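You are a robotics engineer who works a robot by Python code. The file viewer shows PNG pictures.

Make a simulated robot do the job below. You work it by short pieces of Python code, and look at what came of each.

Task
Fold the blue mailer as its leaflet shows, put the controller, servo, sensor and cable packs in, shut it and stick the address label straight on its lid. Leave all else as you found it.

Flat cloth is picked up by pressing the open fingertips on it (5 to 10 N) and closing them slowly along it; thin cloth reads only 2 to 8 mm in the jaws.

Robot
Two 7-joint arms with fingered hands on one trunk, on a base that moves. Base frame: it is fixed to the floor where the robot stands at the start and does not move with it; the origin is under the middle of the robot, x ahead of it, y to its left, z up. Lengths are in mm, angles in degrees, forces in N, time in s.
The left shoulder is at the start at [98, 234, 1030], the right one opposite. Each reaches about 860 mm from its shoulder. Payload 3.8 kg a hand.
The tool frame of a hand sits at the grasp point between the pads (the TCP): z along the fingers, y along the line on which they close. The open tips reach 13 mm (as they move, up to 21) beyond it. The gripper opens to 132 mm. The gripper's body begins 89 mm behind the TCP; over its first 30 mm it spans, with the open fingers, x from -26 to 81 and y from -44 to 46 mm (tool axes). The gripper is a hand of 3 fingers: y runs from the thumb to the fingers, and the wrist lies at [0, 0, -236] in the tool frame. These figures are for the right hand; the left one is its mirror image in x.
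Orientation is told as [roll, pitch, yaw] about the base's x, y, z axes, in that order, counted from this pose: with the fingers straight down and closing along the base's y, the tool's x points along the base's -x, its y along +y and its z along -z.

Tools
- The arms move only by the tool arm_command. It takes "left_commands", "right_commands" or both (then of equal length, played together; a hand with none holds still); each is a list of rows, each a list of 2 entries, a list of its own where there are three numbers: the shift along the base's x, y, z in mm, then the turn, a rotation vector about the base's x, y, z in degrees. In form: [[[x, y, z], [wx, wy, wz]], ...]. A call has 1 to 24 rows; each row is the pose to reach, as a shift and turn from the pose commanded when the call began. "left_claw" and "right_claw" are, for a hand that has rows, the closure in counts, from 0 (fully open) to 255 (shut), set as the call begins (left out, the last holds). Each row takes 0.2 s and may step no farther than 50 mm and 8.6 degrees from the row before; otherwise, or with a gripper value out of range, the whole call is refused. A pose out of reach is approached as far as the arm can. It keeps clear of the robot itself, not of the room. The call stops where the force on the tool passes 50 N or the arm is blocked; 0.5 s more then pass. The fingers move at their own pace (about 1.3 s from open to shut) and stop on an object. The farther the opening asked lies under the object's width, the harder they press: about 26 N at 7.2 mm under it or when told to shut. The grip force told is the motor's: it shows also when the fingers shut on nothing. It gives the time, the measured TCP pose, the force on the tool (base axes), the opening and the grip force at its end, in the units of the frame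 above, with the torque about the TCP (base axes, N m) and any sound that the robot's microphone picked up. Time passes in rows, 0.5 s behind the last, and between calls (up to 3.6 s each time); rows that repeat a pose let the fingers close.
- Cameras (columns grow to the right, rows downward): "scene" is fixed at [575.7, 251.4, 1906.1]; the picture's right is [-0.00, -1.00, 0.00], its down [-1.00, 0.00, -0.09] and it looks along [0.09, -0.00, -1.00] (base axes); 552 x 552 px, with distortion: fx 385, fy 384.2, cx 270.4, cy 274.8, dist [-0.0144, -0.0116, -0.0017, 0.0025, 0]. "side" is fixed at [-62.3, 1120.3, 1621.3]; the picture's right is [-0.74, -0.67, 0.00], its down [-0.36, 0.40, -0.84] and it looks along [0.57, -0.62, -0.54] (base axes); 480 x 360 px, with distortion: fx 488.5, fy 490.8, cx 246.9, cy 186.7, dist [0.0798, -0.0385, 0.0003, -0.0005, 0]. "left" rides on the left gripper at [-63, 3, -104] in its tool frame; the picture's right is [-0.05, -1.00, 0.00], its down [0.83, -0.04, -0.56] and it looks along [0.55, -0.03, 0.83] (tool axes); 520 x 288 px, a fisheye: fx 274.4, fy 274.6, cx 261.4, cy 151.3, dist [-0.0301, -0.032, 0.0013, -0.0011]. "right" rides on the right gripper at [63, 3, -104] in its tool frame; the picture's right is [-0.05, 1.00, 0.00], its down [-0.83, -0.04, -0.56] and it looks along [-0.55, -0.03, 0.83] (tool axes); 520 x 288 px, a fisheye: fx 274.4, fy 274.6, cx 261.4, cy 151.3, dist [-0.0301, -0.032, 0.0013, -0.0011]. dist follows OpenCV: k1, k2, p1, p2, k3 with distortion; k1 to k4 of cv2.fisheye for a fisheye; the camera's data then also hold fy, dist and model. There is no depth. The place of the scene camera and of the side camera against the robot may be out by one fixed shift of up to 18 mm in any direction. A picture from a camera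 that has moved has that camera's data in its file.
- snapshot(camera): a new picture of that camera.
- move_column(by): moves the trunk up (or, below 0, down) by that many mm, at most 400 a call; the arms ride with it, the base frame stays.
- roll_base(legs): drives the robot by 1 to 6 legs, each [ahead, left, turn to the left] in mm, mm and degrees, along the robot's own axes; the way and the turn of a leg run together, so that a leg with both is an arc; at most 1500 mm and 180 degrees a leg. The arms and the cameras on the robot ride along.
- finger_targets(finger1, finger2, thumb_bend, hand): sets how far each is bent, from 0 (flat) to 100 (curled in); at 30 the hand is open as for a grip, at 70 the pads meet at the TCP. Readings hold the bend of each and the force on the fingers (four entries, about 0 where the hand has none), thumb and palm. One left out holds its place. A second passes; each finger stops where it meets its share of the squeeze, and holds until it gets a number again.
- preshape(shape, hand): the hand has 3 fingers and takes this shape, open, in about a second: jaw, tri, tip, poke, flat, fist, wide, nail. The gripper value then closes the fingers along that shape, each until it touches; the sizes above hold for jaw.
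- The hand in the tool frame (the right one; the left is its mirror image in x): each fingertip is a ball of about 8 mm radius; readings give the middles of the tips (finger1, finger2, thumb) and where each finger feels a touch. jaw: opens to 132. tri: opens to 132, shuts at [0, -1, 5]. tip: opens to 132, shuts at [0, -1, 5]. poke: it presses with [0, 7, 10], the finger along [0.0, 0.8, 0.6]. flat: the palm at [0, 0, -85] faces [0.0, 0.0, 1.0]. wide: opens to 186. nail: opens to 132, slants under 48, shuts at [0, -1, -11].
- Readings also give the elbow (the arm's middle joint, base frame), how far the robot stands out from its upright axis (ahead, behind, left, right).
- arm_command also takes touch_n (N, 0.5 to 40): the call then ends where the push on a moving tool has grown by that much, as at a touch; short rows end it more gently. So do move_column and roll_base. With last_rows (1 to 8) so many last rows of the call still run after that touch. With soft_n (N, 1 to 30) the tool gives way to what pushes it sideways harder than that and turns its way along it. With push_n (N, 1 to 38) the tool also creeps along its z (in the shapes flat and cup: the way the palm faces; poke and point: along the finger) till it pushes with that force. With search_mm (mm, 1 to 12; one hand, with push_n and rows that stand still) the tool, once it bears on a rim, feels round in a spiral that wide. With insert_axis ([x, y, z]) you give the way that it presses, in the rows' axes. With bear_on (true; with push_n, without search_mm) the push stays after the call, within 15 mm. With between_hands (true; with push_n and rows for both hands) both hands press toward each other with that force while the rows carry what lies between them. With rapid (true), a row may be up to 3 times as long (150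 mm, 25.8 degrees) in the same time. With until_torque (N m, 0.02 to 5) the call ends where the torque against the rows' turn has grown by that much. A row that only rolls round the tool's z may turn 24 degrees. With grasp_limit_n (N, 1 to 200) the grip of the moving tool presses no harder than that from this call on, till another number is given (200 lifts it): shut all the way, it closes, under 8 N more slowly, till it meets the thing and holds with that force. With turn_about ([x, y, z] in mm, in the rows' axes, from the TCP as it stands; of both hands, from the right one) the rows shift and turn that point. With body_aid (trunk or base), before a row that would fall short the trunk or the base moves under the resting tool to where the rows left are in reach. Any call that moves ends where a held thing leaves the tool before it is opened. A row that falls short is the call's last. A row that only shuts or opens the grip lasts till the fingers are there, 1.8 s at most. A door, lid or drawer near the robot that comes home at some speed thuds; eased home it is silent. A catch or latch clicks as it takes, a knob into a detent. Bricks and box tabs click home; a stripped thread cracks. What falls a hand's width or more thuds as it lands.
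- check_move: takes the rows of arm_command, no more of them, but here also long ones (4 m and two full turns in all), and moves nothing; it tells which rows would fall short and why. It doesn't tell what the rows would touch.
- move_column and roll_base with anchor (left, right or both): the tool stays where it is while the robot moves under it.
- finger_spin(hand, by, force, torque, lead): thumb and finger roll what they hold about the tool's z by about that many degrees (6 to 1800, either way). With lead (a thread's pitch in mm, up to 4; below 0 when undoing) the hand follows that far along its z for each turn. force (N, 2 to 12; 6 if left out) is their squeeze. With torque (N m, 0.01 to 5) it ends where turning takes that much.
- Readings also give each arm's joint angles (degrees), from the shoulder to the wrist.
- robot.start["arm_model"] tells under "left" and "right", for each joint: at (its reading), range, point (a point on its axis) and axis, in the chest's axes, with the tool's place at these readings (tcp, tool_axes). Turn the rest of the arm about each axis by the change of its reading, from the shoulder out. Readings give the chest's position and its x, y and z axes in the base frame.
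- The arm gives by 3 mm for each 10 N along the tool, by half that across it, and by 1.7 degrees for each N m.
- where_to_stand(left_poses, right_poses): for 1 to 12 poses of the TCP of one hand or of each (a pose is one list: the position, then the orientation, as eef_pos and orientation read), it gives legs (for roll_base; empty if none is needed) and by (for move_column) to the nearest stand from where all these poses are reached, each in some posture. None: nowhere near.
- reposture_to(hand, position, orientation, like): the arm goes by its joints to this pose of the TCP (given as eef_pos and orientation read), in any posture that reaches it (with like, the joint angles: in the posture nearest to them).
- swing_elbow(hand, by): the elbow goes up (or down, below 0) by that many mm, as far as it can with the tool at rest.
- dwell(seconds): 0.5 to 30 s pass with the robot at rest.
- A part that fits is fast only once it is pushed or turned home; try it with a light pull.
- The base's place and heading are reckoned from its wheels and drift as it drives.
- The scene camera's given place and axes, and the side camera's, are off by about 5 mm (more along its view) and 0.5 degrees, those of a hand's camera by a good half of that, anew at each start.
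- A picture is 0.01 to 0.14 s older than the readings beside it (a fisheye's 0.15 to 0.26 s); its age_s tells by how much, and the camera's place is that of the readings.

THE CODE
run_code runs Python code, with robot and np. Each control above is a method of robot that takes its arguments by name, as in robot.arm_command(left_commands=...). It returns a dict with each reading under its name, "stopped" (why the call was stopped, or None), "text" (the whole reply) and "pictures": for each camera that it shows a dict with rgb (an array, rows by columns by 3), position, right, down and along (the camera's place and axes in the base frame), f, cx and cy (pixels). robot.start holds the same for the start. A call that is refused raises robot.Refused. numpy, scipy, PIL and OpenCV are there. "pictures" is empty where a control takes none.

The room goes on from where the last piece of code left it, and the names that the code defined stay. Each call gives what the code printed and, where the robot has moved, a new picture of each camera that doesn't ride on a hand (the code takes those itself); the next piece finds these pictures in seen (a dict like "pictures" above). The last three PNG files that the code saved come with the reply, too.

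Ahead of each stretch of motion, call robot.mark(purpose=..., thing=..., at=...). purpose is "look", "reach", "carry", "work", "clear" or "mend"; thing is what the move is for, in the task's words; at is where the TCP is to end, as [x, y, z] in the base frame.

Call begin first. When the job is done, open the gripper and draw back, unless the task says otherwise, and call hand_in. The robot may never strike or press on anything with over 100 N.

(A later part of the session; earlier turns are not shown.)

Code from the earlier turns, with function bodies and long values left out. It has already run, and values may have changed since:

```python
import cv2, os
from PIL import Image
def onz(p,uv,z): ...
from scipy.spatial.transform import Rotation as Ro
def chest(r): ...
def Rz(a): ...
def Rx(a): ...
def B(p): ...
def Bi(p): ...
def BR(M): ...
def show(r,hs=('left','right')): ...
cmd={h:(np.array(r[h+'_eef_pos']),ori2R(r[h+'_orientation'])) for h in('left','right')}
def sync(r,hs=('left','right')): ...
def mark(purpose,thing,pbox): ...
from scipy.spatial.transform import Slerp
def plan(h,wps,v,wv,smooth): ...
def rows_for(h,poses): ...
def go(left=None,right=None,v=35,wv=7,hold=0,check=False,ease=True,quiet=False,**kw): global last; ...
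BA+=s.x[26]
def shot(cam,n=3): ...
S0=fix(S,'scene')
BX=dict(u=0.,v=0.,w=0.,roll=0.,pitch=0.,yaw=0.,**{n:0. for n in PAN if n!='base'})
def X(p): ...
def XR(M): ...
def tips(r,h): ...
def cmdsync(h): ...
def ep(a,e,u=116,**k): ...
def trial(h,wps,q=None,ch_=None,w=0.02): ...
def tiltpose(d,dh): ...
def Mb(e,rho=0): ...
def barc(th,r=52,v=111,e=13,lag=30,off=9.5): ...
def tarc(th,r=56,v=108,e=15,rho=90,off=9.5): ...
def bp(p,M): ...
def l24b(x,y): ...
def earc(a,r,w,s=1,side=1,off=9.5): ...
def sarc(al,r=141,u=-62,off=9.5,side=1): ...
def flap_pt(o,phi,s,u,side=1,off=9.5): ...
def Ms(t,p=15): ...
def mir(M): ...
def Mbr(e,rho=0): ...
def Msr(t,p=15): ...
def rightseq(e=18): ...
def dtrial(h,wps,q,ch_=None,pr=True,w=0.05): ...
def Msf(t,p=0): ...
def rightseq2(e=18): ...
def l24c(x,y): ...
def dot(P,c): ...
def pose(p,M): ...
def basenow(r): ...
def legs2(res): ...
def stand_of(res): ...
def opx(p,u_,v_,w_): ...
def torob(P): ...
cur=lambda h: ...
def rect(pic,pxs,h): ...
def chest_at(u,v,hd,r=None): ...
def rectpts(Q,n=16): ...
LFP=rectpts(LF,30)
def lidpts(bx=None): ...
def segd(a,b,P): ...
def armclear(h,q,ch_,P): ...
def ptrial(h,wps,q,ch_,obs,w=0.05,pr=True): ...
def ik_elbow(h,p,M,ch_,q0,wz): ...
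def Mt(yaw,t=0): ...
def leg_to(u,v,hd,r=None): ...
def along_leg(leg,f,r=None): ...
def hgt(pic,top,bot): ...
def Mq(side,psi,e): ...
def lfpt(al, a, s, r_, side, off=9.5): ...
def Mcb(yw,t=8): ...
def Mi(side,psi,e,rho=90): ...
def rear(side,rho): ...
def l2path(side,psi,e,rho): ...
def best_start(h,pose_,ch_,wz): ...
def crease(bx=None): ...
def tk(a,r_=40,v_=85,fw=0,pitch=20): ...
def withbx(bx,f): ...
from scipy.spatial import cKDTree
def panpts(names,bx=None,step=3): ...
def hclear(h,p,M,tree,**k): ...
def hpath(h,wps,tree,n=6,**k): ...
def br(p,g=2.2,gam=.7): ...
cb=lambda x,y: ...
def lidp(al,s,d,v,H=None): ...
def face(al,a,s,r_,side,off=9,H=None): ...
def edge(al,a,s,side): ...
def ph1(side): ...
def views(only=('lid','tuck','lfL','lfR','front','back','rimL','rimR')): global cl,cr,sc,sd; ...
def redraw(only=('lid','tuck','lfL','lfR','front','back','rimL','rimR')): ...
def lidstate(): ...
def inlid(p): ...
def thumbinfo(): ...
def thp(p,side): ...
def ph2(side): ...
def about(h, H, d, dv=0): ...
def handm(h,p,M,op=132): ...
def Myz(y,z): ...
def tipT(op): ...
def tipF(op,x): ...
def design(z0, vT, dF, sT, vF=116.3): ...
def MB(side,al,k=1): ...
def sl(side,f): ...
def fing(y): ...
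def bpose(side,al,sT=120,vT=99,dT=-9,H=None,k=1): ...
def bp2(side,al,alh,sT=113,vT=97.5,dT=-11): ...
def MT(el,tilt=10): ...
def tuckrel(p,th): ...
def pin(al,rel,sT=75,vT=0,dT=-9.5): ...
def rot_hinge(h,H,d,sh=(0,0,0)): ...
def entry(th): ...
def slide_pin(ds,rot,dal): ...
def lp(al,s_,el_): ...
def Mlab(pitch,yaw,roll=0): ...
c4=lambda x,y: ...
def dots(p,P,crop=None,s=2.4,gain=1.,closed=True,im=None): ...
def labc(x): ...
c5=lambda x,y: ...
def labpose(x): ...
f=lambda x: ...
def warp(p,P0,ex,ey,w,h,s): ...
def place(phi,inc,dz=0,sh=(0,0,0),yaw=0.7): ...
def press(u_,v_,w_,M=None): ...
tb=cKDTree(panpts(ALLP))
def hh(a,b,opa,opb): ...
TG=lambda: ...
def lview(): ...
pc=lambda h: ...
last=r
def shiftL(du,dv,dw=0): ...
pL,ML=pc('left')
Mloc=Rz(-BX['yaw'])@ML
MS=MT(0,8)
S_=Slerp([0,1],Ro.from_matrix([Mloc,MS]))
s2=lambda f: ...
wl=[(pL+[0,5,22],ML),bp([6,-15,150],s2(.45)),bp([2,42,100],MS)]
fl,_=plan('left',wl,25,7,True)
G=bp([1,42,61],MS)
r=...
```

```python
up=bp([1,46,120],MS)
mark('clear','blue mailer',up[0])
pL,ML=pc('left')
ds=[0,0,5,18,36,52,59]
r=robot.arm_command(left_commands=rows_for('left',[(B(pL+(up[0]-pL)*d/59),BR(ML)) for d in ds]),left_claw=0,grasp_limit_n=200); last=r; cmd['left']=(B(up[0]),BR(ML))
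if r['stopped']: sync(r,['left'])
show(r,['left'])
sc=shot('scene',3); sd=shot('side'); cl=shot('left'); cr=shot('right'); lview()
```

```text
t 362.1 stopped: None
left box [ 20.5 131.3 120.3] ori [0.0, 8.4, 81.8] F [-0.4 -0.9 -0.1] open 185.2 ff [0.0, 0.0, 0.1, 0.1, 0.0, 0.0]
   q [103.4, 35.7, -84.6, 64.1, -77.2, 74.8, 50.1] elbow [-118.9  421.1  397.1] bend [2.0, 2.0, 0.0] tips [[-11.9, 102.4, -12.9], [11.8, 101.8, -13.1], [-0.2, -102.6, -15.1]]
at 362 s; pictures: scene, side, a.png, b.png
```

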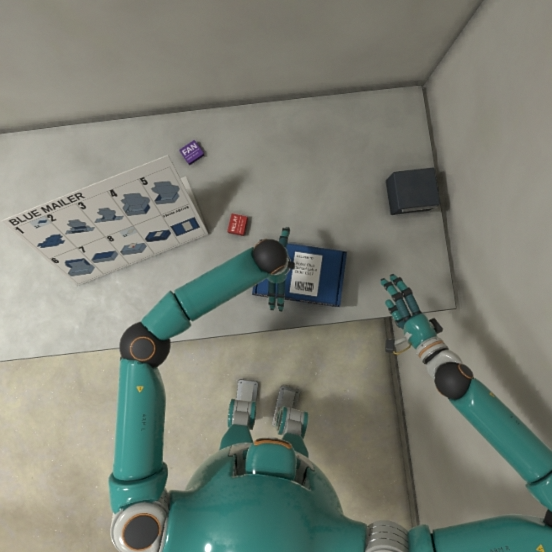

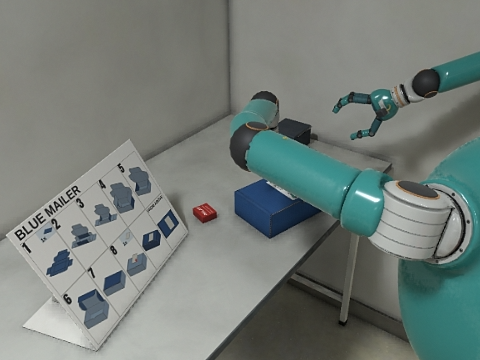

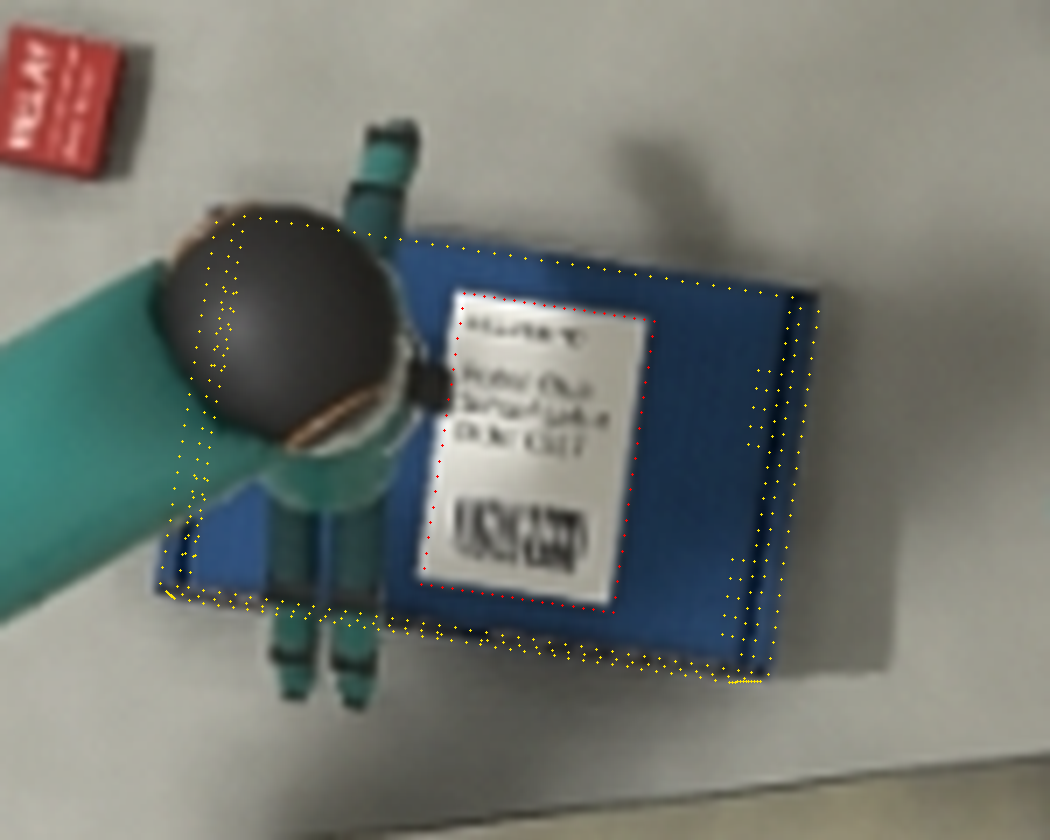

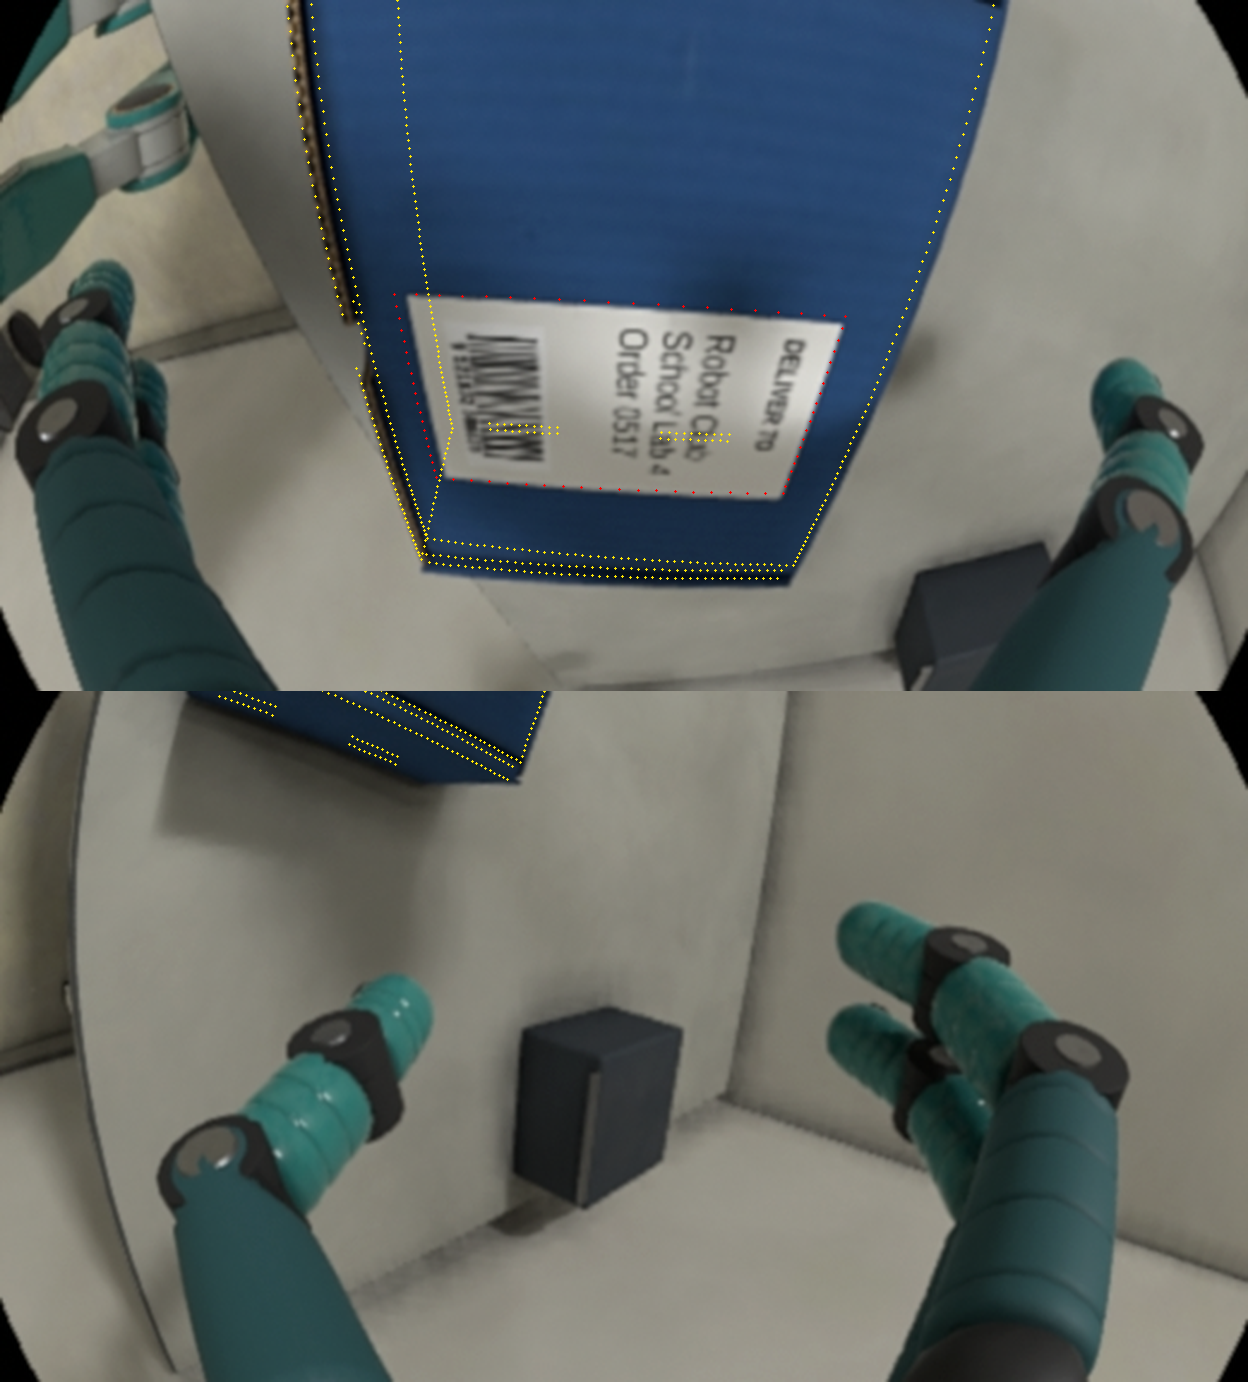

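```python
pL,ML=pc('left')
wl=[(pL+[-15,60,60],ML),(np.array([-55.,350,250]),Rx(-14)@ML)]
q=ptrial('left',[cur('left')]+wl,last['left_joint angles'],chest(last),{'leaf':LFP})
hm=handm('left',*wl[-1],op=186); print(min((cKDTree(LFP).query(P)[0]-R).min() for P,R in hm.values()))
mark('clear','blue mailer',wl[-1][0])
r=go(left=wl,v=32)
sc=shot('scene',6); sd=shot('side',4); cl=shot('left')
o_=X([95,140,77]); ex=XR(np.eye(3))@[0,-1,0]; ey=XR(np.eye(3))@[-1,0,0]
im=warp(sc,o_,ex,ey,280,190,4); Image.fromarray(im).save('a.png')
g=im.astype(float).min(2); m=(g>(np.median(g[280:480,600:680])+np.median(g[280:480,200:400]))/2).astype(np.uint8); m[:110]=0; m[-110:]=0; m[:,:300]=0; m[:,900:]=0
cs=max(cv2.findContours(m,cv2.RETR_EXTERNAL,cv2.CHAIN_APPROX_NONE)[0],key=cv2.contourArea); (cx,cy),(w_,h_),an=cv2.minAreaRect(cs); print('label centre u,v',95-cy/4,140-cx/4,'size',w_/4,h_/4,'angle',an)
s0=S0['scene'] if isinstance(S0,dict) and 'scene' in S0 else S0
Image.fromarray(np.hstack([s0['rgb'][110:350,0:480],sc['rgb'][110:350,0:480]]).astype(np.uint8)).resize((1440,360),Image.LANCZOS).save('b.png')
Image.fromarray(np.vstack([np.array(Image.fromarray(br(cl,1.2,.8)).resize((1040,576),Image.LANCZOS)),np.array(Image.fromarray(br(sd,1.2,.8)).crop((215,150,345,250)).resize((1040,800),Image.LANCZOS))])).save('c.png')
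```

```text
[ 21. 131. 120.] [103.  35. -85.  64. -77.  75.  50.] 0.0 wr [ 29. 165. 354.] el [-119.  421.  396.] {'leaf': 256}
[  5. 191. 180.] [107.  49. -83.  80. -75.  78.  53.] 0.0 wr [ 13. 223. 414.] el [-120.  490.  435.] {'leaf': 255}
[-55. 350. 250.] [100.  88. -75. 110. -63.  71.  44.] 0.0 wr [-46. 437. 469.] el [-215.  685.  465.] {'leaf': 256}
215.79400969672392
t 364.5 stopped: None
left box [-55.1 349.8 249.3] ori [-4.1, 21.9, 80.7] F [ 0.3  0.3 -0.7] open 185.2 ff [0.0, 0.0, 0.0, 0.0, 0.1, 0.0]
   q [98.3, 88.6, -72.1, 110.7, -63.0, 71.7, 44.3] elbow [-217.3  685.4  462.6] bend [2.0, 2.0, 0.0] tips [[-11.9, 102.4, -12.9], [11.8, 101.8, -13.1], [-0.2, -102.6, -15.1]]
label centre u,v 1.88543701171875 -16.003692626953125 size 116.57530975341797 78.05217742919922 angle 89.6589584350586
at 365 s; pictures: scene, side, a.png, b.png, c.png
```

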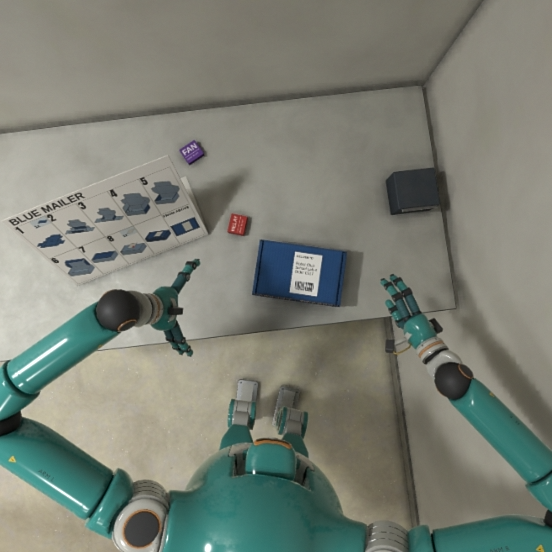

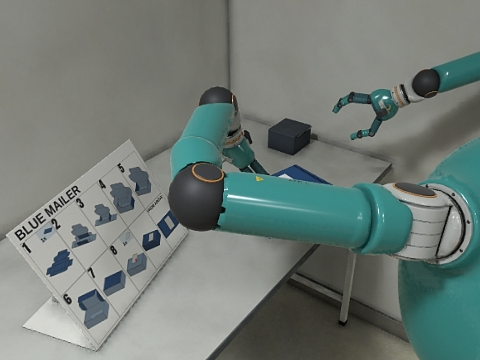

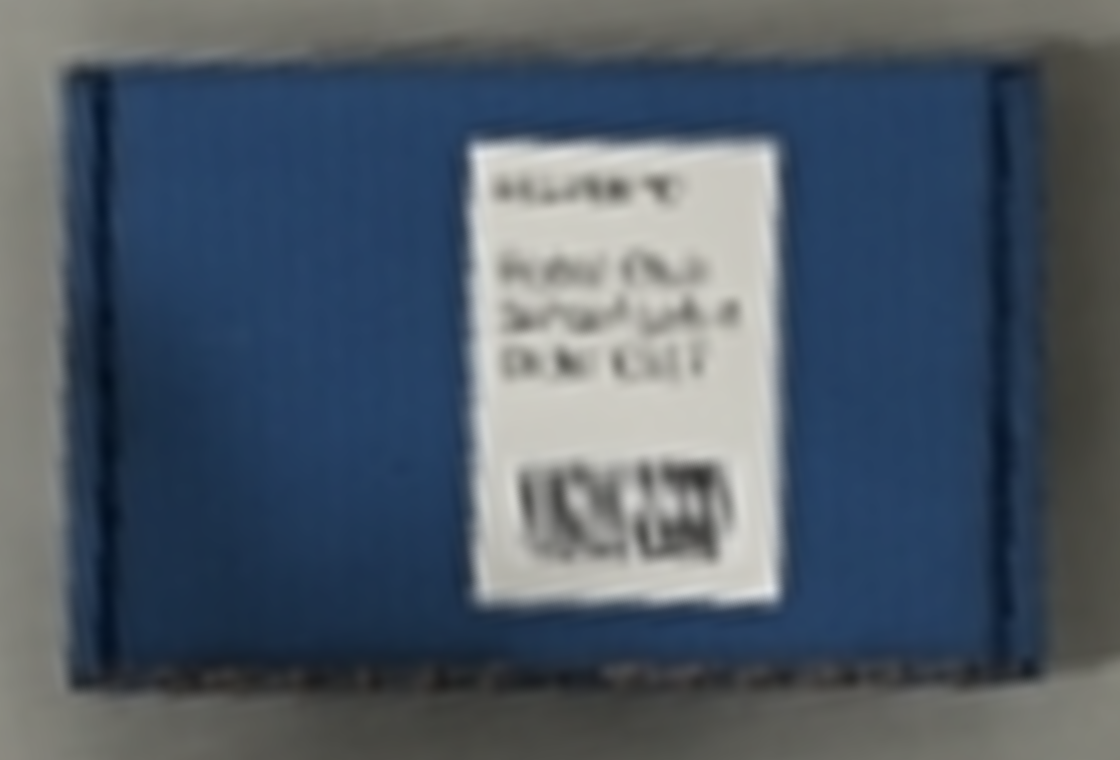

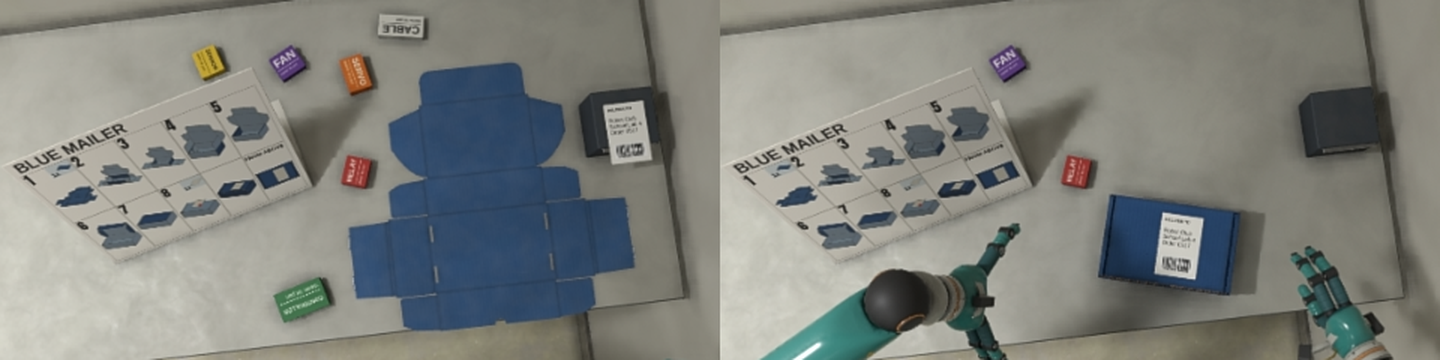

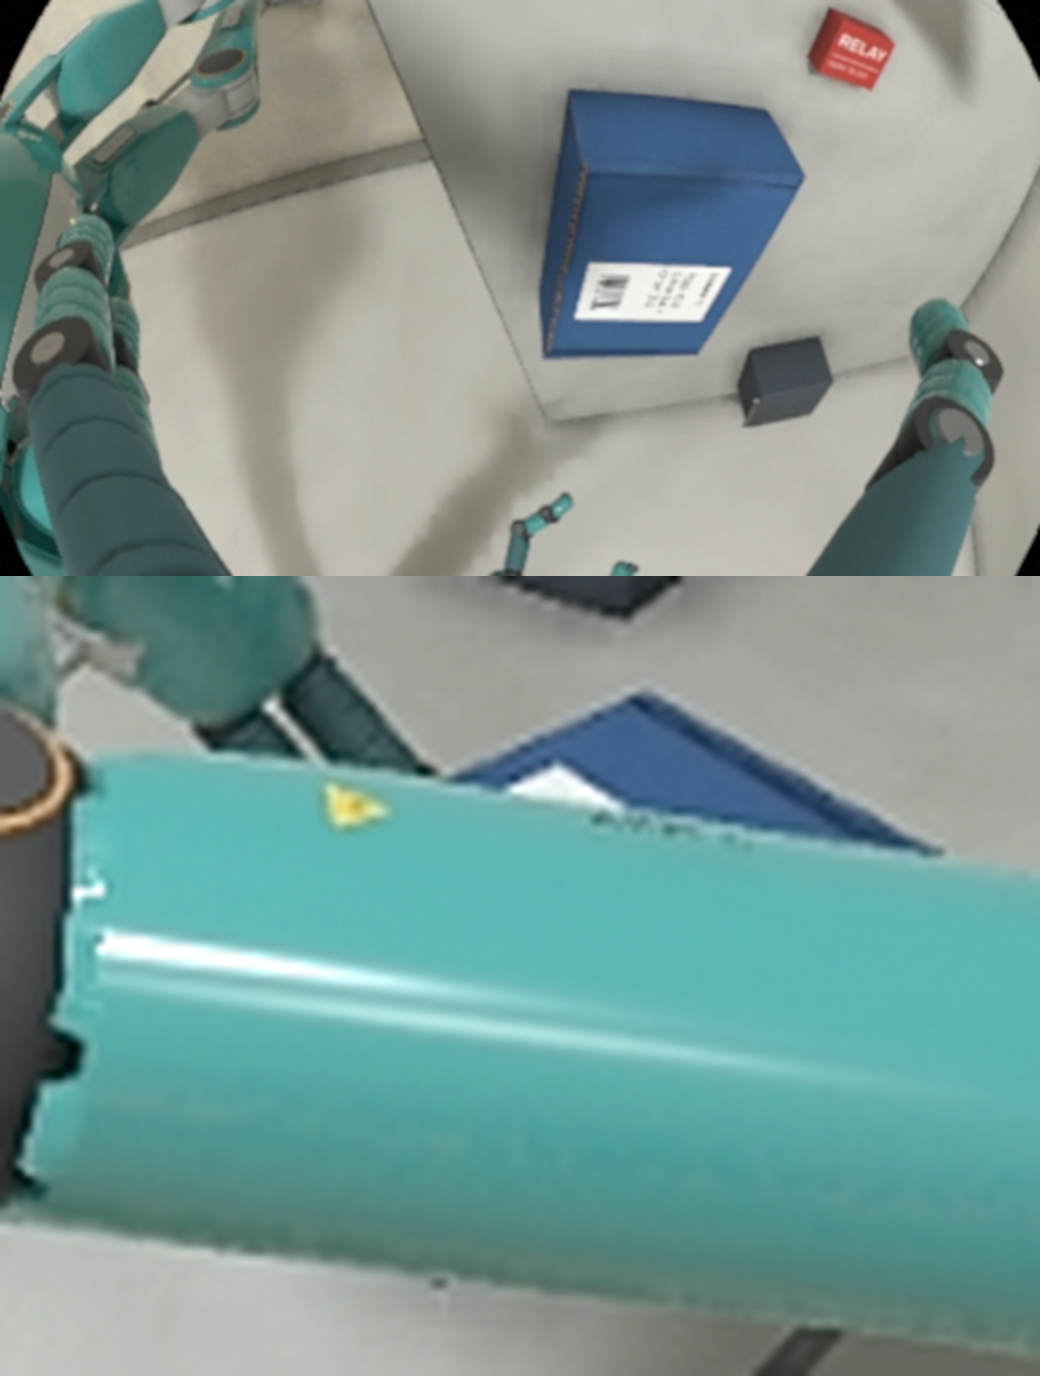

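```python
def blob(p,box,fn):
    a=p['rgb'].astype(float)[box[1]:box[3],box[0]:box[2]]; m=fn(a).astype(np.uint8); m=cv2.morphologyEx(m,cv2.MORPH_CLOSE,np.ones((5,5),np.uint8))
    c=max(cv2.findContours(m,cv2.RETR_EXTERNAL,cv2.CHAIN_APPROX_NONE)[0],key=cv2.contourArea); (x,y),wh,an=cv2.minAreaRect(c)
    return Bi(onz(sc,(x+box[0],y+box[1]),800)).round(1),round(an,1)
red=lambda a:(a[...,0]>1.6*a[...,1])&(a[...,0]>70); pur=lambda a:(a[...,2]>1.5*a[...,1])&(a[...,0]>1.1*a[...,1])
print('relay',blob(s0,(215,205,258,245),red),blob(sc,(215,205,258,245),red))
print('fan',blob(s0,(170,130,215,172),pur),blob(sc,(170,130,215,172),pur))
print('right elbow',Bi(last['right_elbow']).round(),last['right_wrist_force'],last['right_opening'],last['left_opening'])
```

```text
relay (array([176.8, 248.6,  20. ]), 12.1) (array([176.9, 248.7,  20. ]), 11.3)
fan (array([412. , 362.7,  20. ]), 56.3) (array([411.9, 362.1,  20. ]), 56.3)
right elbow [-510. -293.  476.] [-0.4, 0.2, 0.0] 78.3 185.2
at 365 s; pictures: none, as the robot has not moved
```

Request:
hand_in()

```text
Handed in.
```

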